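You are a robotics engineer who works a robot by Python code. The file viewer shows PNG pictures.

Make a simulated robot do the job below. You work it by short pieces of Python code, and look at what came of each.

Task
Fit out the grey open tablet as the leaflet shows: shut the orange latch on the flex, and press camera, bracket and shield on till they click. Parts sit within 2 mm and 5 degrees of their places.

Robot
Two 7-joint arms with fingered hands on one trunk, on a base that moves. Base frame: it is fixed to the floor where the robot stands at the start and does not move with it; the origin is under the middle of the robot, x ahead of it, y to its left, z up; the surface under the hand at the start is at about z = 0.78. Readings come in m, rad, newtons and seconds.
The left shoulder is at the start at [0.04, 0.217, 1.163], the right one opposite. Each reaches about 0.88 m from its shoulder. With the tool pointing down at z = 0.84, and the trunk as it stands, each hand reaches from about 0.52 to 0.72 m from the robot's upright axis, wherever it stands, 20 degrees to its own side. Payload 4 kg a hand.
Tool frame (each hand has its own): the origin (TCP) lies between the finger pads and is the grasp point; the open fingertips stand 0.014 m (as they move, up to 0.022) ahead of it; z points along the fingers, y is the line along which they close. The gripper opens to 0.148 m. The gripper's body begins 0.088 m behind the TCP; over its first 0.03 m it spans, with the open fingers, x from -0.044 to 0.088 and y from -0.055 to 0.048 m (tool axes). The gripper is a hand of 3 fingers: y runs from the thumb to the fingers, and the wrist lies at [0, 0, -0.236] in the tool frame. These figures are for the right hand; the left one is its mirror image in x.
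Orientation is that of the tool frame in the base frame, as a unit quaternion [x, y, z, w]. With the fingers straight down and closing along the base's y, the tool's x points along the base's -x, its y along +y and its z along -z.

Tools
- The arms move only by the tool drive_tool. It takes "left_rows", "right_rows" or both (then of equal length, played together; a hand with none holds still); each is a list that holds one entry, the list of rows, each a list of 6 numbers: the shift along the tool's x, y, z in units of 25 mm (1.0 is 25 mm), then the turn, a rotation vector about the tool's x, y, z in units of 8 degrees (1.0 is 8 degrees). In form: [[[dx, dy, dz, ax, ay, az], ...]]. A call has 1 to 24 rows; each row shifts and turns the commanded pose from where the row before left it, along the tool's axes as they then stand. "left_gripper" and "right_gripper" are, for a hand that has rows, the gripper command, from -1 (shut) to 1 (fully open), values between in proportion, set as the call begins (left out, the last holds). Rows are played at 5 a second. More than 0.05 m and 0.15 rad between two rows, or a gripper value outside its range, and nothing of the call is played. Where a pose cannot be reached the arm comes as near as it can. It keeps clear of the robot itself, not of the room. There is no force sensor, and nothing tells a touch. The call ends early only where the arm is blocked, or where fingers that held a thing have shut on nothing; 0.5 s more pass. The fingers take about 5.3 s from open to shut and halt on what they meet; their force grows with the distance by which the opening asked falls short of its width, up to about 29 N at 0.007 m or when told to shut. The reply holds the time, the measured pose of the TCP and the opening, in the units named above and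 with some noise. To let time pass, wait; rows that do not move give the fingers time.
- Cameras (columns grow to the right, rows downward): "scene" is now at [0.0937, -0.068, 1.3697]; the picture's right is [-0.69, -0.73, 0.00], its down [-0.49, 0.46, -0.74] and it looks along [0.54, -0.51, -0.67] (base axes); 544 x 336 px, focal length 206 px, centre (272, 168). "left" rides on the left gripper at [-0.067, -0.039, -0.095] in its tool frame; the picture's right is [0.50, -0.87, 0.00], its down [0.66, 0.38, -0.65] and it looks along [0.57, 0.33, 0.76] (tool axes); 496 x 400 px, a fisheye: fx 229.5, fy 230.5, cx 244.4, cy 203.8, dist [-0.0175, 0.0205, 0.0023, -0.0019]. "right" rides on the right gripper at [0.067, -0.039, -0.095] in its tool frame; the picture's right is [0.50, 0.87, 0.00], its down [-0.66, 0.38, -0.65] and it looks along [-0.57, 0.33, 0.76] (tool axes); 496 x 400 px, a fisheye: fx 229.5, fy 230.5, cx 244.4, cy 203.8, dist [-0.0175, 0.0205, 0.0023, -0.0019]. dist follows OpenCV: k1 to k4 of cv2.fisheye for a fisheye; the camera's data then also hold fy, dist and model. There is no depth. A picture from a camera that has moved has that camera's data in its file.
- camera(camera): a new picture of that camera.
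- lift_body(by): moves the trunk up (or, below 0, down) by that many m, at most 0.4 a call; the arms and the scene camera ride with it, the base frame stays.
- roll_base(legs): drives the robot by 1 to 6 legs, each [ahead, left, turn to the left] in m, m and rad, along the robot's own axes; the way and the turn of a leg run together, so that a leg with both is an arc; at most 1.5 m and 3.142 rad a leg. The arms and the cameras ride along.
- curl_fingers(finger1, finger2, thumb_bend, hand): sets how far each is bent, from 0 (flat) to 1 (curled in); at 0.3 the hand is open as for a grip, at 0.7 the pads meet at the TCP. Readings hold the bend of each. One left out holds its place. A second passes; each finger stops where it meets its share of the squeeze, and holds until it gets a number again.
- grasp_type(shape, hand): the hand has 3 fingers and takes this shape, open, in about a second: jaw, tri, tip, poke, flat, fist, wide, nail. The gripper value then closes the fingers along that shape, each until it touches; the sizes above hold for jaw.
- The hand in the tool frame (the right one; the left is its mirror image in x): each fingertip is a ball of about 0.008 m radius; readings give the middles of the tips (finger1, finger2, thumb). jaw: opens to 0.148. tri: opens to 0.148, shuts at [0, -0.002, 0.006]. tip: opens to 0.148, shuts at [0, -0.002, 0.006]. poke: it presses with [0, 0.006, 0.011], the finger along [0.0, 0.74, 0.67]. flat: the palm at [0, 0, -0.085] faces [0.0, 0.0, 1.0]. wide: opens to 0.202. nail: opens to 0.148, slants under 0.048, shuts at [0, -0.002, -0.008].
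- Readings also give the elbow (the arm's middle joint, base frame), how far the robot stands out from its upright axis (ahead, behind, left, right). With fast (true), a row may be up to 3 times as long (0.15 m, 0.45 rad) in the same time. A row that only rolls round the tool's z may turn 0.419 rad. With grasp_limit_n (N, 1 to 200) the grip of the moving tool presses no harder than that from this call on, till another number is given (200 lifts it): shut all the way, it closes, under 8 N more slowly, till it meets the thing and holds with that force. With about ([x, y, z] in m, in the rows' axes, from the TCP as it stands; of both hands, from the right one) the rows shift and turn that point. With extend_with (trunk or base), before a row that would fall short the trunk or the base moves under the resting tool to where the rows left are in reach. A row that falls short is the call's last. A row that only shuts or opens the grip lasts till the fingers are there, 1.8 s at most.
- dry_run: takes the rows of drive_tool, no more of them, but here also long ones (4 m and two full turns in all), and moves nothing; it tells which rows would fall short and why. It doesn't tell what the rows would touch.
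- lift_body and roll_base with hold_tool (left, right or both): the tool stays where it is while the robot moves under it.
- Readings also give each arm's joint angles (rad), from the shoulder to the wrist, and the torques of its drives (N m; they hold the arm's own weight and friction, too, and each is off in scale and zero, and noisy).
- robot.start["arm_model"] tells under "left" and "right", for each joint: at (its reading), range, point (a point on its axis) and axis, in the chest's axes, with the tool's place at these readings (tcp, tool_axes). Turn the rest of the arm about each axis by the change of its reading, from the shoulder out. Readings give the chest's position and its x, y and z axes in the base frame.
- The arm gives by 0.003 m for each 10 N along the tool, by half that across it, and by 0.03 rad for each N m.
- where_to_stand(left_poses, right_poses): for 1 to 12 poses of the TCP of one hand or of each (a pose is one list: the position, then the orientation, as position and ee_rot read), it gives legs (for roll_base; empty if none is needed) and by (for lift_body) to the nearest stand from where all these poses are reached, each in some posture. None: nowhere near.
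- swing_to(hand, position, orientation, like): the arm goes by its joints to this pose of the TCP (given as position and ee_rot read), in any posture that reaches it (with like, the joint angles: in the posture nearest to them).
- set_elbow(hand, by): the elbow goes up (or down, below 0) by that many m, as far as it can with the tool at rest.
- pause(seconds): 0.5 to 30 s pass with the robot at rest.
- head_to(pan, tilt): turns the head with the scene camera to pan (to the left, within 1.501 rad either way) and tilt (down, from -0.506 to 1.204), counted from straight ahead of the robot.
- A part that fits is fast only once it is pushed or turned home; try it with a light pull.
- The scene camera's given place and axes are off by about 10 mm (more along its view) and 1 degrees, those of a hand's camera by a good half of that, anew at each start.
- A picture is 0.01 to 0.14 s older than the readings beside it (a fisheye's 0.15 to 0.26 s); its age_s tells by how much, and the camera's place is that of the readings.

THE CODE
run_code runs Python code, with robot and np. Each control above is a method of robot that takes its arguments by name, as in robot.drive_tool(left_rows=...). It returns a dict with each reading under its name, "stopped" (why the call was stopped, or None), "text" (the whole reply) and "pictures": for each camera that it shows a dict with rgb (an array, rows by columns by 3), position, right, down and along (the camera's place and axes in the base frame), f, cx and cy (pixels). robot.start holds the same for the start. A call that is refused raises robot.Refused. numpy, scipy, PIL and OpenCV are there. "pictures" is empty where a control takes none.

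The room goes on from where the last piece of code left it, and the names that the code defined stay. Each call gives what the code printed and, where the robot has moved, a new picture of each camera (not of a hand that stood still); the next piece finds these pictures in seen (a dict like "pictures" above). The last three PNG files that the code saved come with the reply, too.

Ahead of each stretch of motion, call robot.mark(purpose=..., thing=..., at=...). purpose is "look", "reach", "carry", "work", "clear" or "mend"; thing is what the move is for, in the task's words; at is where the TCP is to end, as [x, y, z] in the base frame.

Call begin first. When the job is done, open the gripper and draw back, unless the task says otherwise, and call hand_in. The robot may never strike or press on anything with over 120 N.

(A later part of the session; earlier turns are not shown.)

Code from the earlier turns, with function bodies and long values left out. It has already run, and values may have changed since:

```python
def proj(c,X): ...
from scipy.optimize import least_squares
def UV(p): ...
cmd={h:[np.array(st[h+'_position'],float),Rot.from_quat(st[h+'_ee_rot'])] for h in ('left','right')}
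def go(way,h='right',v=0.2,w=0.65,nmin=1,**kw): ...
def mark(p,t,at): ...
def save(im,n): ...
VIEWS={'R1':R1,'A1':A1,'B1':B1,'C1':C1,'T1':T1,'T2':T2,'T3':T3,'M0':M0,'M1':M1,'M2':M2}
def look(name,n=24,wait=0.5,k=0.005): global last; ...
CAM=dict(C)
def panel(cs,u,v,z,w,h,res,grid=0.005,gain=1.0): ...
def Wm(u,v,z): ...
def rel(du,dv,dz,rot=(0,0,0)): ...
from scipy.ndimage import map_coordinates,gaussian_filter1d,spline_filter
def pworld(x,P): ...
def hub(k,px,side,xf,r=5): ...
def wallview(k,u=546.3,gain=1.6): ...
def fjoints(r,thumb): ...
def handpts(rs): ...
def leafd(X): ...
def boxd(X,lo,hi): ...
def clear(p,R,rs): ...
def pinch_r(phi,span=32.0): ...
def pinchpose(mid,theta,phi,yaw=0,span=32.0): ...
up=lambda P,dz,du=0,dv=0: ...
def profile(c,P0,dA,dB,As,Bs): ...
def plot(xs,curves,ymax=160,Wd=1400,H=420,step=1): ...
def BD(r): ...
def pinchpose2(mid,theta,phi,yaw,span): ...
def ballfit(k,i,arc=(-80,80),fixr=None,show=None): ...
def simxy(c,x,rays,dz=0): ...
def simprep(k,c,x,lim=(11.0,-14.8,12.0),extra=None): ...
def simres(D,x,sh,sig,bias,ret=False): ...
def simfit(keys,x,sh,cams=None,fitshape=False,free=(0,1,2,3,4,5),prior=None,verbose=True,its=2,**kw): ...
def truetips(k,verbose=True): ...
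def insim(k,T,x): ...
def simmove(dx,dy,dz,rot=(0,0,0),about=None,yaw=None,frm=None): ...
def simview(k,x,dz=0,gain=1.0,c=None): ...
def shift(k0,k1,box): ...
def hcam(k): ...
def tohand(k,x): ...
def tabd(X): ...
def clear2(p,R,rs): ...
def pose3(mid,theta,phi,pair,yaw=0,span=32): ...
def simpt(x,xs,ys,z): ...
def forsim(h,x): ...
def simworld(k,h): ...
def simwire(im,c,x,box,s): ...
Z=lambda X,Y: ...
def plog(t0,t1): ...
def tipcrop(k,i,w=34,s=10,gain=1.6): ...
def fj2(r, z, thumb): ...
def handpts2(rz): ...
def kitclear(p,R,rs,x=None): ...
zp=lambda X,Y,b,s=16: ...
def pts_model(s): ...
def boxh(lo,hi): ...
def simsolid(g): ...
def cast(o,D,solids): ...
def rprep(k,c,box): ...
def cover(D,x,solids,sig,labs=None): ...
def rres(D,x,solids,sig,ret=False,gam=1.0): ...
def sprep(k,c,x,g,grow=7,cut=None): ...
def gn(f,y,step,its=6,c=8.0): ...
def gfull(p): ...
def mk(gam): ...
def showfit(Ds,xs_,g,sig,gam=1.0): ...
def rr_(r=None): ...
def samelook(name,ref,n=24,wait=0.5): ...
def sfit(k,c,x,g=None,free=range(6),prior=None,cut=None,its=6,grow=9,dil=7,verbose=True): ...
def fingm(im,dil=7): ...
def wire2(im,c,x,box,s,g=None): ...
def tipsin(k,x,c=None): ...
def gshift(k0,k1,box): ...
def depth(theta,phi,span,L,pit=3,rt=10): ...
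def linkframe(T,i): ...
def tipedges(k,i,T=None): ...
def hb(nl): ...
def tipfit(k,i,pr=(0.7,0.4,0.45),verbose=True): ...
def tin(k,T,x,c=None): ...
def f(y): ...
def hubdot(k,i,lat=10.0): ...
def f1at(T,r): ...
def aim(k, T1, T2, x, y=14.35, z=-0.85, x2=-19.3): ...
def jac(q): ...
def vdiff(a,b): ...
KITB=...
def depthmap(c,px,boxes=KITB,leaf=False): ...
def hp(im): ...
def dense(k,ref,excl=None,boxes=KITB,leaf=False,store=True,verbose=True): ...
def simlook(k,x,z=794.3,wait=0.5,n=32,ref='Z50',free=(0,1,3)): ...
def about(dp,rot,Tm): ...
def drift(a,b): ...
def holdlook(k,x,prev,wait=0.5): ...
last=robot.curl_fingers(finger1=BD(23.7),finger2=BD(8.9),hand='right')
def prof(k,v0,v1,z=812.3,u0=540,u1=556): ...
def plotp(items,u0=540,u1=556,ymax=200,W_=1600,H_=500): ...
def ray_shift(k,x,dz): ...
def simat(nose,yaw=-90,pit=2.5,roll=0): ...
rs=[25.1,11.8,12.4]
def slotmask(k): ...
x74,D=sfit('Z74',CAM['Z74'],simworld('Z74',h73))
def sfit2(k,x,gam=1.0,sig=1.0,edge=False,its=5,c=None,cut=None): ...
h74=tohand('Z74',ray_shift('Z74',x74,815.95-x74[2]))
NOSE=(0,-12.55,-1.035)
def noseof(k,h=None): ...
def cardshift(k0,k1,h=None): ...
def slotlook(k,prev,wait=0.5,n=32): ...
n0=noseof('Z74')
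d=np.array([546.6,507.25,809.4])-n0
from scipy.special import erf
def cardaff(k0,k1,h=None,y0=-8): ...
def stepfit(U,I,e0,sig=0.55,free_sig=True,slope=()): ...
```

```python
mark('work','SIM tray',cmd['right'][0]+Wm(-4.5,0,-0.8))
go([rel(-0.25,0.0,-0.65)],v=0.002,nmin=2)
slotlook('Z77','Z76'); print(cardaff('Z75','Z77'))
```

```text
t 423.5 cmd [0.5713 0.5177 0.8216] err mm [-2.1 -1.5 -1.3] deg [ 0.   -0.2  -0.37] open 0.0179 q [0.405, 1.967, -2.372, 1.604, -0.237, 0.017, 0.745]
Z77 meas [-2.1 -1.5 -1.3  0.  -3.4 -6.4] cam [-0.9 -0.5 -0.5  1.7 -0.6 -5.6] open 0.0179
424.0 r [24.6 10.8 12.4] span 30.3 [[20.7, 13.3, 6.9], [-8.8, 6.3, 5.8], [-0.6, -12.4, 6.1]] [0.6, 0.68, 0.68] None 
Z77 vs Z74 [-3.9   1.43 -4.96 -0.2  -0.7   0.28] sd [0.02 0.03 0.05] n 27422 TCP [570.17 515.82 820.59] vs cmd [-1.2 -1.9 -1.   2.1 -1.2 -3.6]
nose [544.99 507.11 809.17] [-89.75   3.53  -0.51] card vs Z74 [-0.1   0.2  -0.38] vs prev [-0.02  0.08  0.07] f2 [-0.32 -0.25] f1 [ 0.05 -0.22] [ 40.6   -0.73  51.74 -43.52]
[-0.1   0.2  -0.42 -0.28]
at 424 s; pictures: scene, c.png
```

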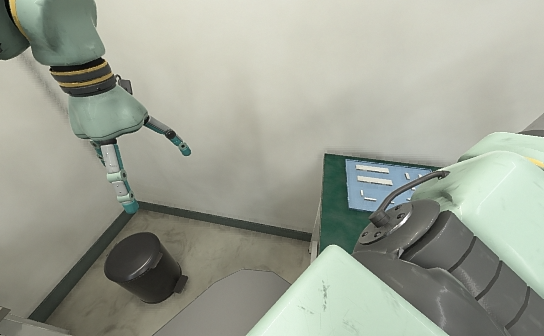

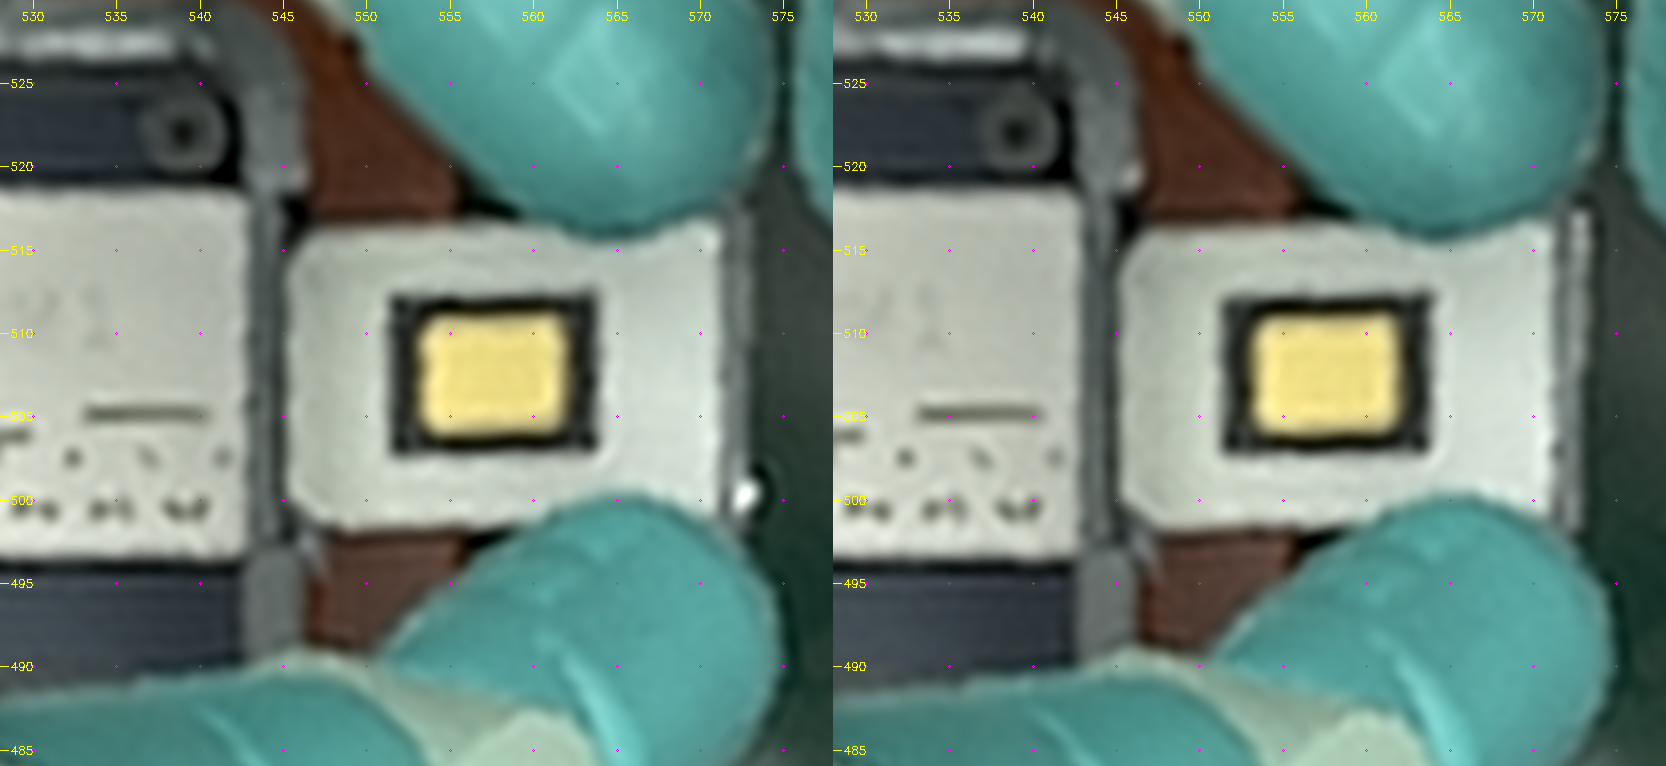

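```python
go([rel(0.0,0.0,-0.5)],v=0.002,nmin=1)
slotlook('Z78','Z77'); print(cardaff('Z75','Z78'))
```

```text
t 424.5 cmd [0.5713 0.5177 0.8211] err mm [-2.1 -1.5 -0.8] deg [ 0.   -0.2  -0.37] open 0.0179 q [0.405, 1.967, -2.372, 1.604, -0.237, 0.017, 0.745]
Z78 meas [-2.1 -1.5 -0.8  0.  -3.4 -6.4] cam [-0.9 -0.5  0.1  1.7 -0.6 -5.6] open 0.0179
425.0 r [24.6 10.8 12.4] span 30.3 [[20.7, 13.3, 6.9], [-8.8, 6.3, 5.8], [-0.6, -12.4, 6.1]] [0.6, 0.68, 0.68] None 
Z78 vs Z74 [-3.89  1.44 -4.94 -0.32 -0.75  0.29] sd [0.02 0.03 0.05] n 27422 TCP [570.18 515.83 820.61] vs cmd [-1.1 -1.8 -0.4  2.  -1.2 -3.6]
nose [545.   507.11 809.2 ] [-89.75   3.53  -0.52] card vs Z74 [-0.09  0.19 -0.41] vs prev [ 0.01 -0.01  0.03] f2 [-0.32 -0.25] f1 [ 0.05 -0.22] [ 40.61  -0.73  51.74 -43.52]
[-0.09  0.2  -0.43 -0.35]
at 425 s; pictures: scene, c.png
```

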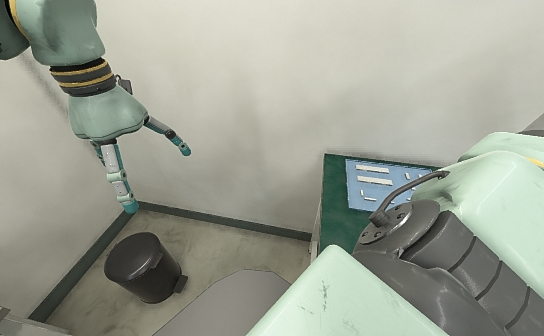

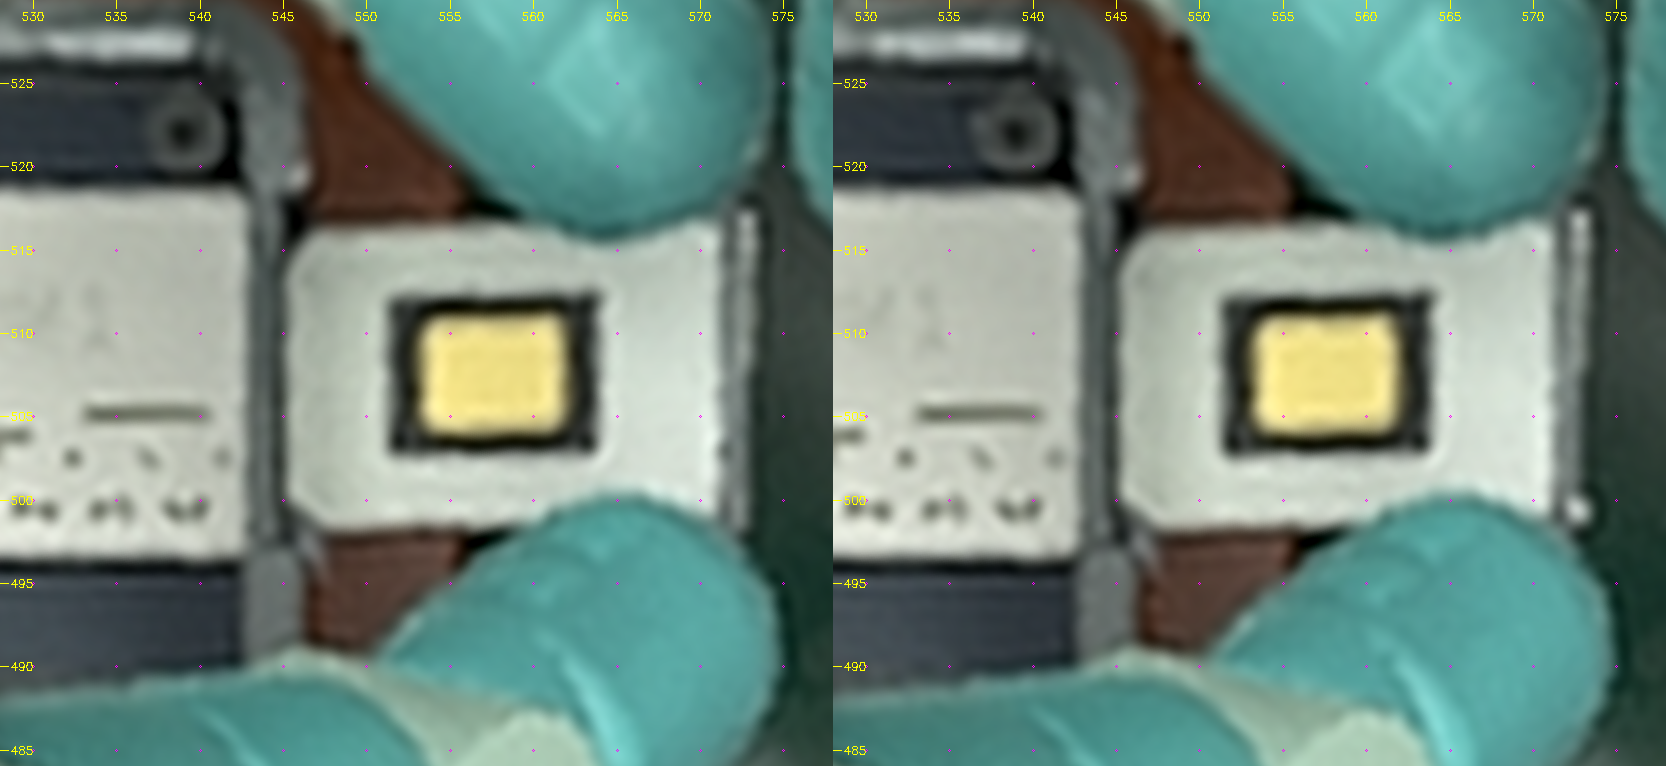

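```python
def trunk(dz):
    global last
    last=robot.lift_body(by=dz/1000); cmd['right']=[cmd['right'][0]+np.array([0,0,dz/1000]),cmd['right'][1]]; print(last['stopped'],last['text'].split('time_s')[0],last['time_s'],last['chest position'],last['right_joint angles'])
print(last['chest position'])
try:
    trunk(-0.5); slotlook('Z79','Z78'); print(cardaff('Z75','Z79'))
except robot.Refused as e: print(e)
```

```text
[0.0799, 0.0125, 1.1632]
None  425.5 [0.0799, 0.0124, 1.1632] [0.408, 1.963, -2.375, 1.602, -0.236, 0.017, 0.745]
Z79 meas [-1.6 -1.6 -2.1  0.  -3.4 -6.4] cam [-0.9 -0.4 -0.4  4.5  0.2 -4.6] open 0.0179
426.0 r [24.6 10.8 12.4] span 30.3 [[20.7, 13.3, 6.9], [-8.8, 6.3, 5.8], [-0.6, -12.4, 6.1]] [0.6, 0.69, 0.68] None 
Z79 vs Z74 [-3.85  1.73 -6.29 -0.34 -0.73  0.25] sd [0.02 0.03 0.05] n 27422 TCP [570.22 516.12 819.26] vs cmd [-1.1 -1.6 -1.3  1.9 -1.2 -3.6]
nose [545.04 507.41 807.85] [-89.76   3.53  -0.52] card vs Z74 [-0.23  0.19 -1.07] vs prev [-0.14 -0.   -0.76] f2 [-0.38 -0.24] f1 [ 0.03 -0.25] [ 40.56  -0.83  51.88 -43.41]
[-0.23  0.2  -1.39 -0.47]
at 426 s; pictures: scene, c.png
```

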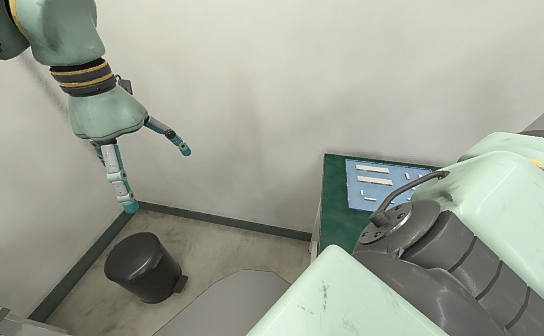

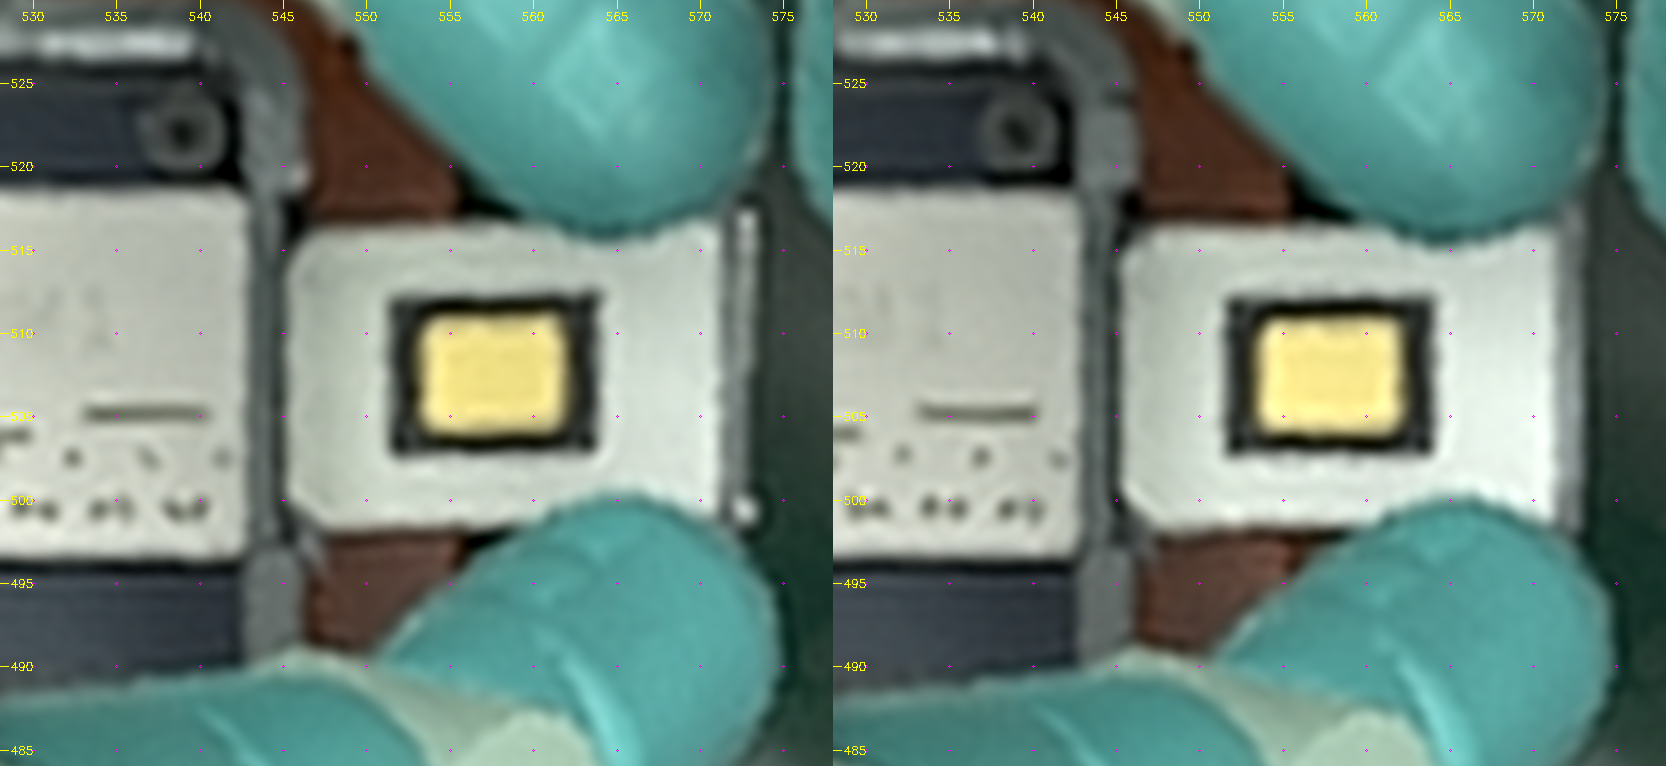

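```python
go([rel(0.45,0.0,-1.2)],v=0.004,nmin=1)
slotlook('Z80','Z79'); print(cardaff('Z75','Z80'),cardaff('Z79','Z80'))
```

```text
t 426.7 cmd [0.5718 0.5177 0.8194] err mm [-1.7 -1.5 -1.4] deg [ 0.   -0.2  -0.37] open 0.0176 q [0.414, 1.962, -2.381, 1.6, -0.234, 0.014, 0.745]
Z80 meas [-1.6 -1.4 -1.4  0.  -3.4 -6.4] cam [-1.2 -1.3 -0.3  3.2 -0.4 -4.5] open 0.0176
427.2 r [24.6 10.8 12.4] span 30.3 [[20.7, 13.3, 6.9], [-8.8, 6.3, 5.8], [-0.6, -12.4, 6.1]] [0.6, 0.68, 0.68] None 
Z80 vs Z74 [-3.66  1.08 -7.63 -0.84 -1.04  0.33] sd [0.02 0.03 0.05] n 27422 TCP [570.42 515.48 817.92] vs cmd [-1.4 -2.2 -1.4  1.4 -1.5 -3.5]
nose [545.24 506.76 806.5 ] [-89.75   3.54  -0.55] card vs Z74 [-0.42 -0.02 -1.79] vs prev [-0.19 -0.21 -0.69] f2 [-0.39 -0.18] f1 [ 0.02 -0.25] [ 40.6   -0.78  51.87 -43.41]
[-0.41 -0.02 -2.53 -0.6 ] [-0.19 -0.21 -0.98 -0.04]
at 427 s; pictures: scene, c.png
```

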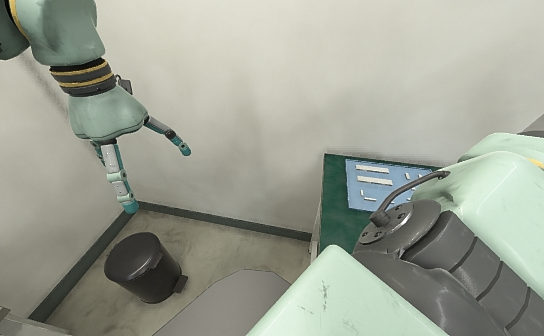

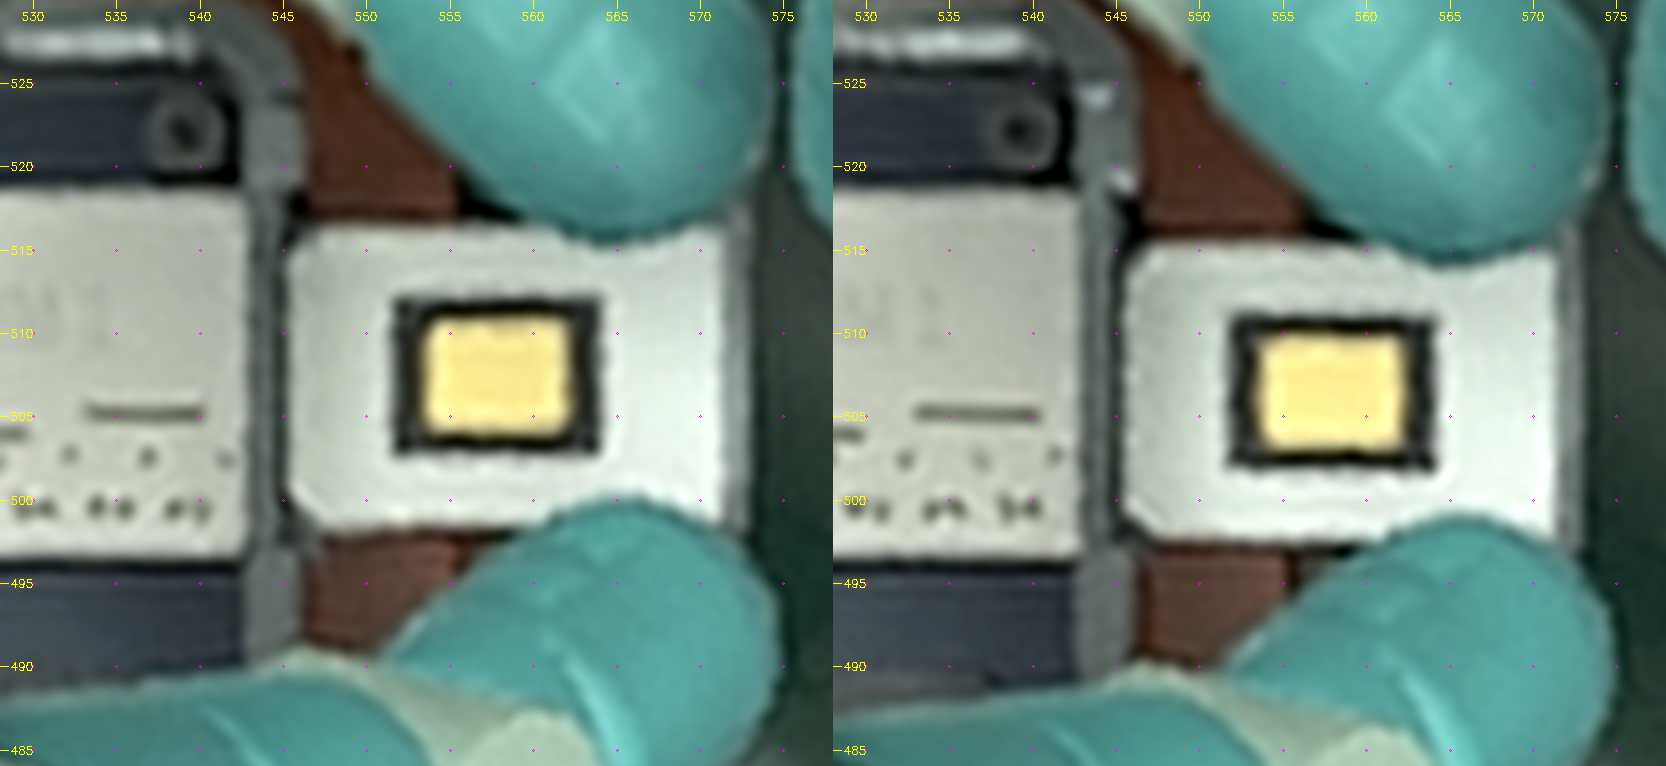

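```python
x80,_=sfit('Z80',CAM['Z80'],simworld('Z80',h74)+[0,0,0.8,0,-5,0],free=(0,1,3,4,5))
go([rel(0.55,0.55,1.3)],v=0.004,nmin=1)
slotlook('Z81','Z80'); print(cardaff('Z75','Z81'),cardaff('Z80','Z81'))
```

```text
Z80 sim [557.81 506.91 809.11 -90.39  -1.78   0.34] sd [0.01 0.01 0.14 0.31 0.25] rms 4.51
t 427.9 cmd [0.5723 0.5182 0.8207] err mm [-2.9 -1.8 -1.8] deg [ 0.   -0.2  -0.37] open 0.0176 q [0.41, 1.963, -2.377, 1.6, -0.236, 0.017, 0.745]
Z81 meas [-2.9 -1.7 -1.7  0.  -3.4 -6.4] cam [-1.9 -0.9 -1.7  3.1  0.3 -5.8] open 0.0176
428.4 r [24.6 10.8 12.4] span 30.3 [[20.7, 13.3, 6.9], [-8.8, 6.3, 5.8], [-0.6, -12.4, 6.1]] [0.6, 0.68, 0.68] None 
Z81 vs Z74 [-3.6   1.58 -6.33 -0.49 -0.89  0.36] sd [0.02 0.03 0.05] n 27422 TCP [570.47 515.98 819.22] vs cmd [-1.9 -2.3 -1.4  1.8 -1.4 -3.5]
nose [545.29 507.26 807.8 ] [-89.75   3.54  -0.53] card vs Z74 [-0.13 -0.02 -0.89] vs prev [ 0.28 -0.    0.98] f2 [-0.31 -0.17] f1 [ 0.02 -0.19] [ 40.61  -0.8   51.87 -43.42]
[-0.13 -0.02 -1.09 -0.55] [ 0.27 -0.01  1.42 -0.21]
at 428 s; pictures: scene, c.png
```

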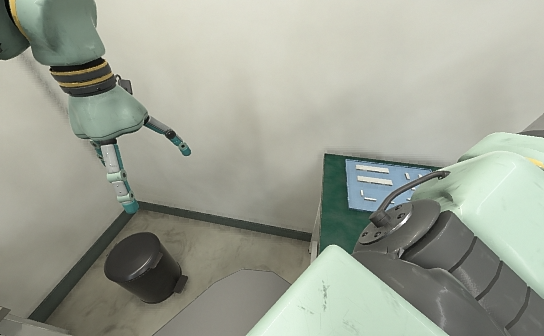

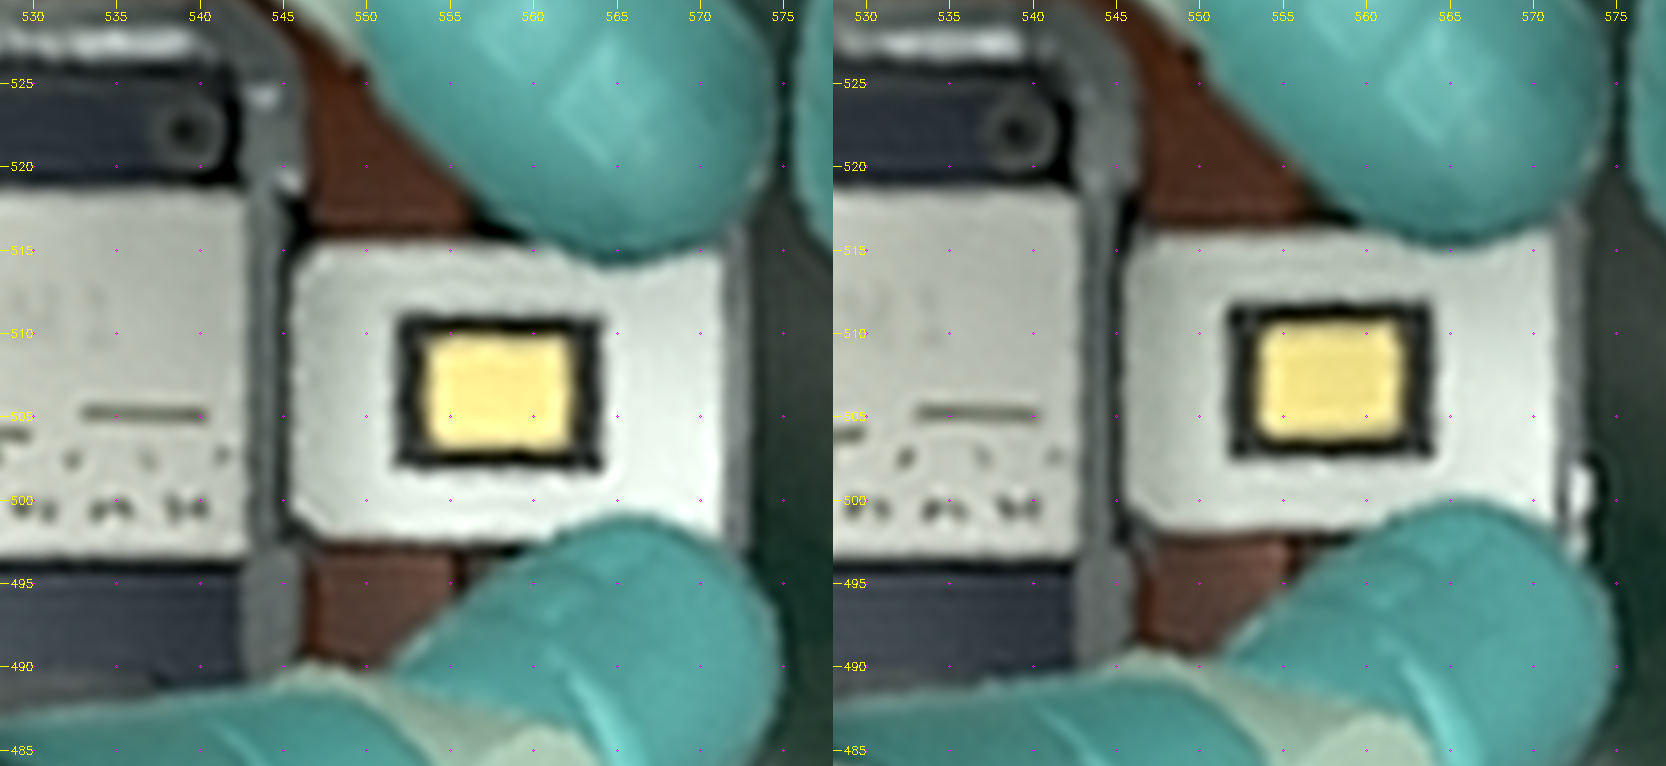

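```python
go([rel(0.1,0.1,1.8)],v=0.005,nmin=1)
slotlook('Z82','Z81'); print(cardaff('Z75','Z82'),cardaff('Z81','Z82'))
```

```text
t 429.2 cmd [0.5724 0.5183 0.8225] err mm [-2.8 -2.4 -2.8] deg [ 0.   -0.2  -0.37] open 0.0176 q [0.408, 1.969, -2.374, 1.602, -0.237, 0.019, 0.742]
Z82 meas [-2.8 -2.4 -2.8  0.  -3.4 -6.4] cam [-1.8 -3.1 -1.3  1.9  0.  -5.1] open 0.0176
429.7 r [24.6 10.8 12.4] span 30.3 [[20.7, 13.3, 6.9], [-8.8, 6.3, 5.8], [-0.6, -12.4, 6.1]] [0.6, 0.68, 0.68] None 
Z82 vs Z74 [-3.27  1.26 -4.71 -0.27 -0.86  0.33] sd [0.02 0.03 0.05] n 27422 TCP [570.8  515.66 820.84] vs cmd [-1.6 -2.7 -1.6  2.  -1.3 -3.5]
nose [545.62 506.94 809.43] [-89.75   3.53  -0.51] card vs Z74 [-0.1  -0.02 -0.76] vs prev [ 0.03 -0.    0.13] f2 [-0.27 -0.15] f1 [ 0.01 -0.21] [ 40.62  -0.72  51.87 -43.42]
[-0.1  -0.02 -0.95 -0.4 ] [ 0.03 -0.    0.13  0.13]
at 430 s; pictures: scene, c.png
```

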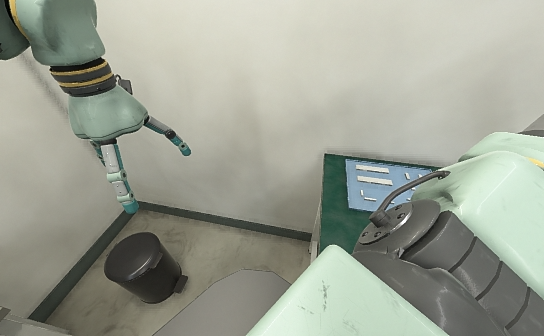

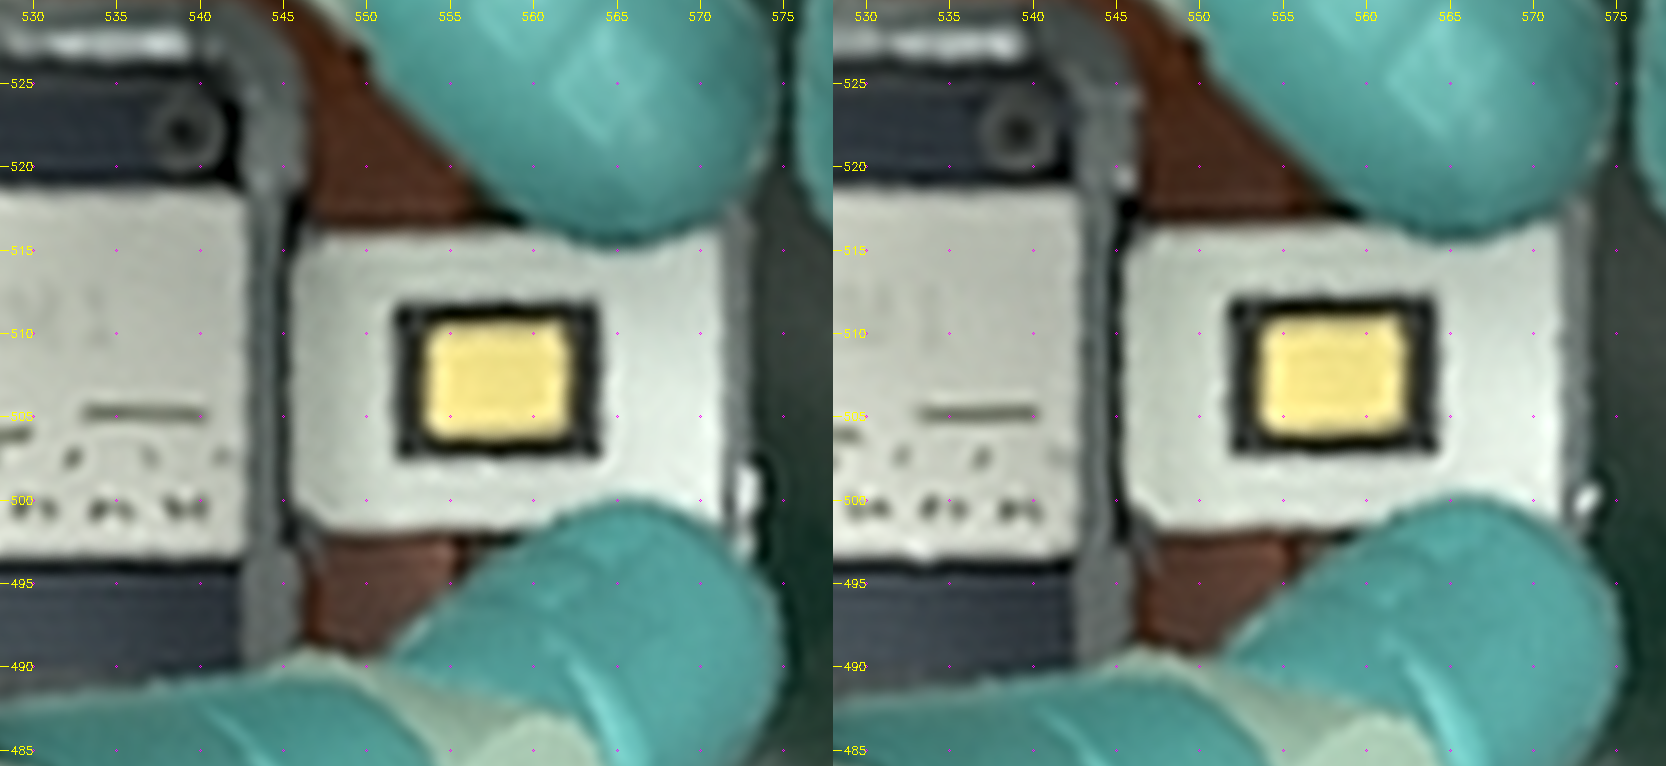

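```python
go([rel(-1.3,0.15,-0.1)],v=0.004,nmin=1)
slotlook('Z83','Z82'); print(cardaff('Z75','Z83'),cardaff('Z82','Z83'))
```

```text
t 430.4 cmd [0.5711 0.5185 0.8224] err mm [-2.  -1.8  0.5] deg [ 0.   -0.2  -0.37] open 0.0176 q [0.4, 1.969, -2.367, 1.607, -0.236, 0.017, 0.744]
Z83 meas [-2.  -1.5  0.3  0.  -3.4 -6.4] cam [-0.7 -2.1 -1.   1.9 -1.5 -5.2] open 0.0176
430.9 r [24.6 10.8 12.4] span 30.3 [[20.7, 13.3, 6.9], [-8.8, 6.3, 5.8], [-0.6, -12.4, 6.1]] [0.6, 0.68, 0.68] None 
Z83 vs Z74 [-4.15  1.6  -3.91  0.38 -0.78  0.03] sd [0.02 0.03 0.05] n 27422 TCP [569.93 515.99 821.64] vs cmd [-1.2 -2.5 -0.7  2.7 -1.3 -3.8]
nose [544.74 507.3  810.22] [-89.77   3.53  -0.48] card vs Z74 [-0.09 -0.02 -0.95] vs prev [ 0.01  0.01 -0.18] f2 [-0.28 -0.27] f1 [ 0.02 -0.26] [ 40.59  -0.8   51.74 -43.52]
[-0.08 -0.01 -1.17 -0.55] [ 0.01  0.01 -0.2  -0.14]
at 431 s; pictures: scene, c.png
```

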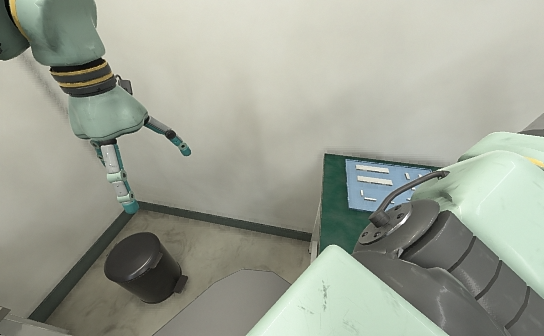

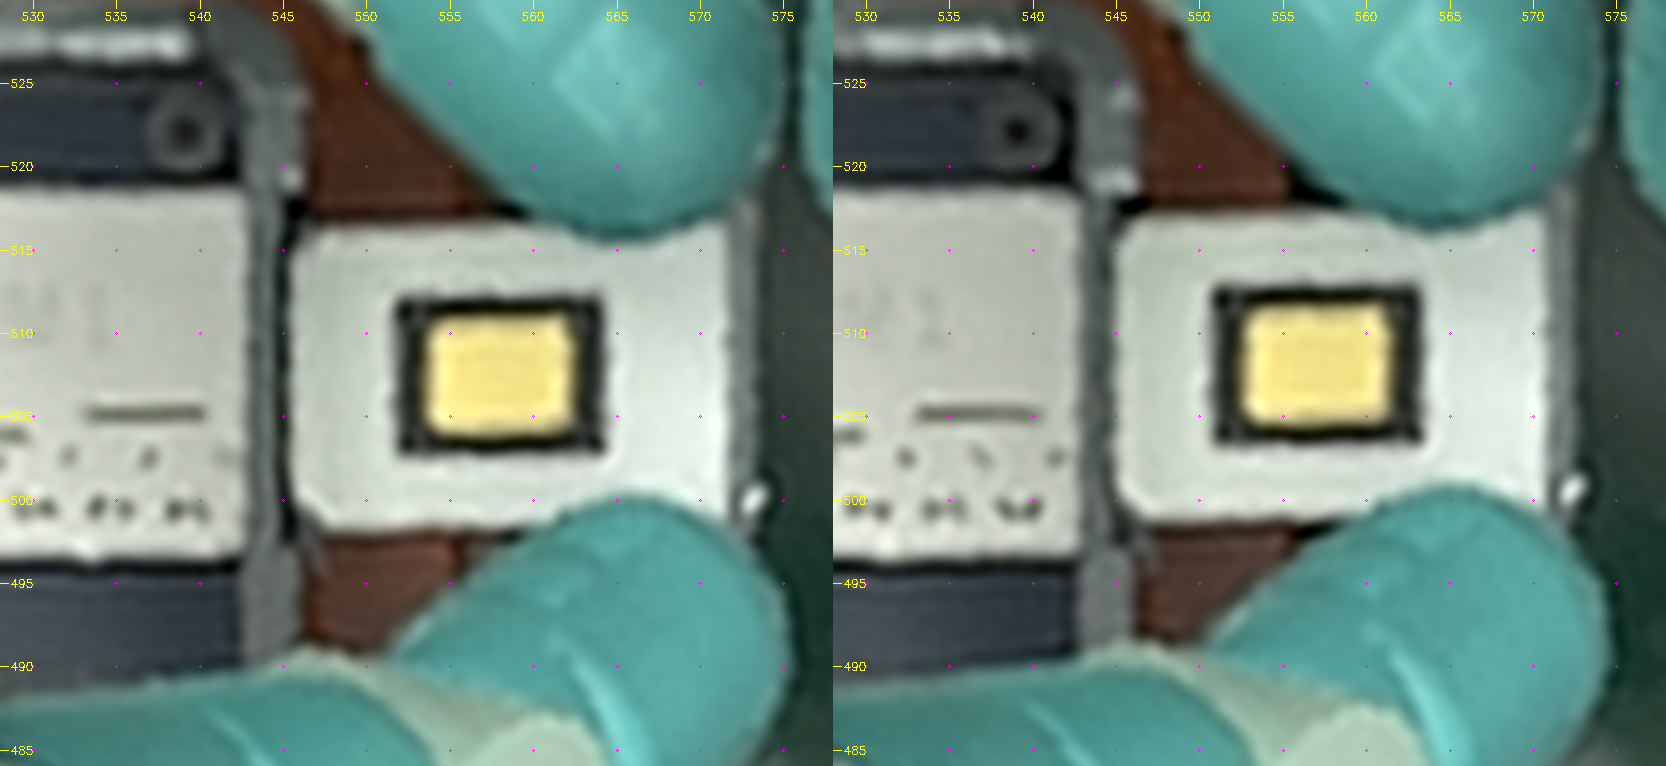

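```python
for k in ['Z76','Z78','Z79','Z80','Z81','Z82','Z83']:
    U,C,V=prof(k,501,512,812.3,541.8,548.3); U2,C2,V2=prof(k,491.5,495,812.3,541,549); print(k,stepfit(U,C.mean(1),[543.2,545.6]),'wall',stepfit(U2,C2[:,1],[543,546.6]))
save(np.vstack([plotp([prof(k,503,510,812.3,540,553)[:2]],540,553,ymax=200,H_=380) for k in ['Z81','Z82','Z83']]),'b')
save(panel(['Z81','Z82','Z83'],0.546,0.507,0.8104,0.016,0.028,0.00003,0.005,1.6),'d')
```

```text
Z76 (array([543.29, 545.77,   0.57]), array([126.,  57., 123.]), np.float64(4.1)) wall (array([543.06, 546.23,   0.49]), array([36., 75., 39.]), np.float64(1.9))
Z78 (array([543.29, 545.73,   0.6 ]), array([129.,  57., 126.]), np.float64(3.5)) wall (array([543.14, 546.24,   0.48]), array([37., 78., 40.]), np.float64(1.9))
Z79 (array([543.33, 545.9 ,   0.57]), array([127.,  57., 131.]), np.float64(4.8)) wall (array([543.17, 546.13,   0.48]), array([37., 75., 39.]), np.float64(1.7))
Z80 (array([543.3 , 546.13,   0.57]), array([126.,  59., 128.]), np.float64(4.5)) wall (array([542.99, 546.15,   0.44]), array([37., 74., 37.]), np.float64(2.6))
Z81 (array([543.34, 546.11,   0.61]), array([126.,  54., 119.]), np.float64(4.3)) wall (array([543.  , 546.1 ,   0.44]), array([37., 74., 37.]), np.float64(2.7))
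Z82 (array([543.36, 546.04,   0.53]), array([127.,  56., 136.]), np.float64(4.9)) wall (array([542.97, 546.09,   0.46]), array([37., 74., 37.]), np.float64(2.3))
Z83 (array([543.23, 545.36,   0.57]), array([129.,  61., 141.]), np.float64(3.4)) wall (array([543.21, 546.18,   0.45]), array([36., 80., 37.]), np.float64(2.1))
at 431 s; pictures: b.png, d.png
```

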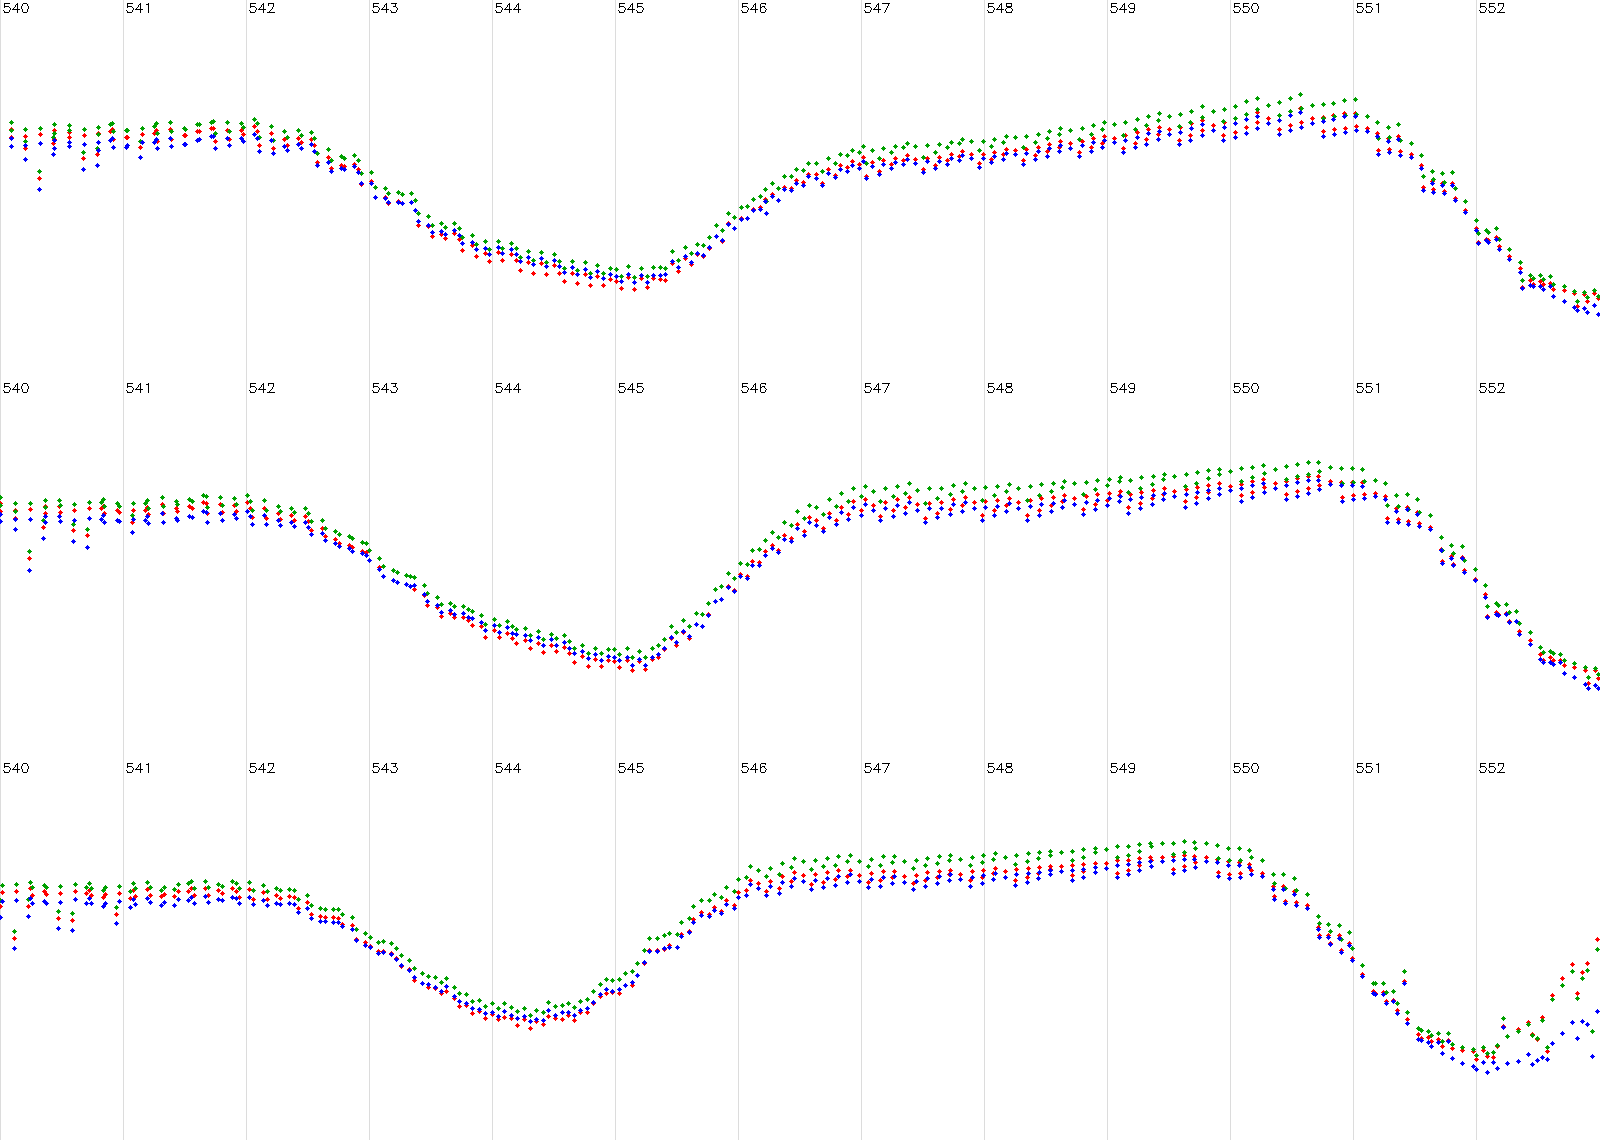

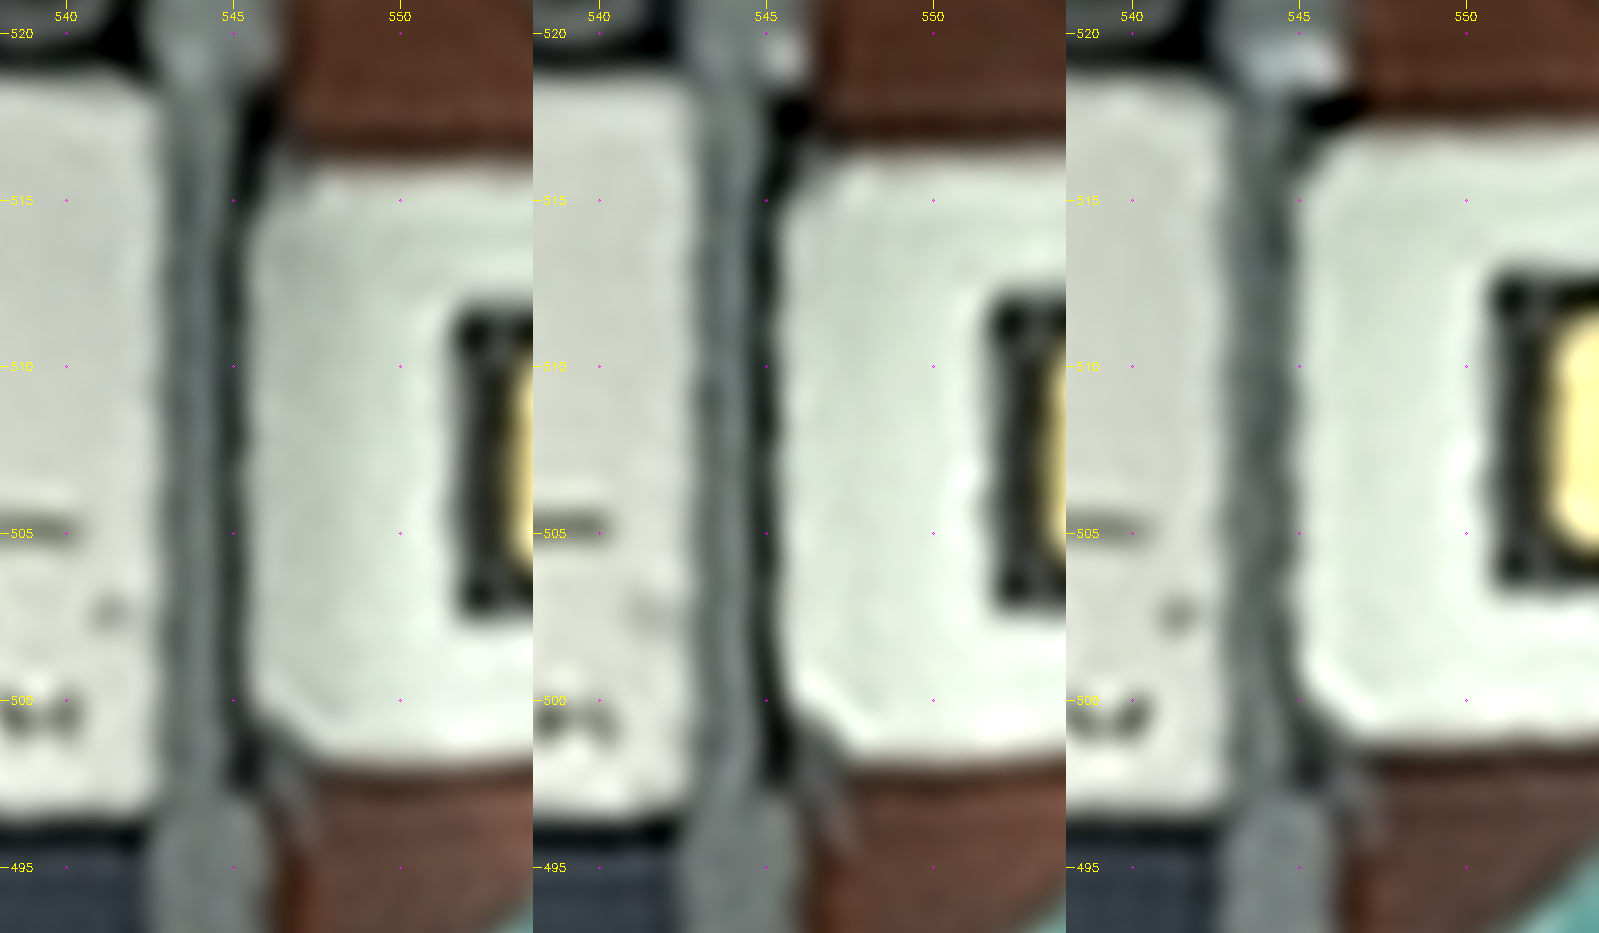

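```python
go([rel(-2.0,-0.1,0.0)],v=0.004,nmin=2)
slotlook('Z84','Z83'); print(cardaff('Z75','Z84'),cardaff('Z83','Z84'),clear2(CAM['Z84']['tp'],CAM['Z84']['tR'],rs))
```

```text
t 431.8 cmd [0.5691 0.5184 0.8224] err mm [-0.8 -1.1 -0.5] deg [ 0.   -0.2  -0.37] open 0.0179 q [0.386, 1.969, -2.356, 1.613, -0.232, 0.014, 0.747]
Z84 meas [-0.7 -1.  -0.4  0.  -3.4 -6.4] cam [-1.3 -1.  -0.5  1.3 -1.9 -4.5] open 0.0179
432.3 r [24.6 10.8 12.4] span 30.3 [[20.7, 13.3, 6.9], [-8.8, 6.3, 5.8], [-0.6, -12.4, 6.1]] [0.6, 0.68, 0.68] None 
Z84 vs Z74 [-6.32  1.88 -3.89  0.53  0.18 -0.06] sd [0.02 0.03 0.05] n 27422 TCP [567.75 516.27 821.66] vs cmd [-1.4 -2.1 -0.7  2.8 -0.3 -3.9]
nose [542.56 507.58 810.26] [-89.78   3.48  -0.47] card vs Z74 [0.24 0.02 0.56] vs prev [0.33 0.04 1.48] f2 [-0.44 -0.47] f1 [-0.01 -0.32] [ 40.52  -0.72  51.74 -43.52]
[0.24 0.02 0.72 0.21] [0.33 0.04 1.79 0.65] (np.float64(14.7), 'f2.0', np.float64(2.8), 'f1.2', np.float64(1.7), 'f1.2')
at 432 s; pictures: scene, c.png
```

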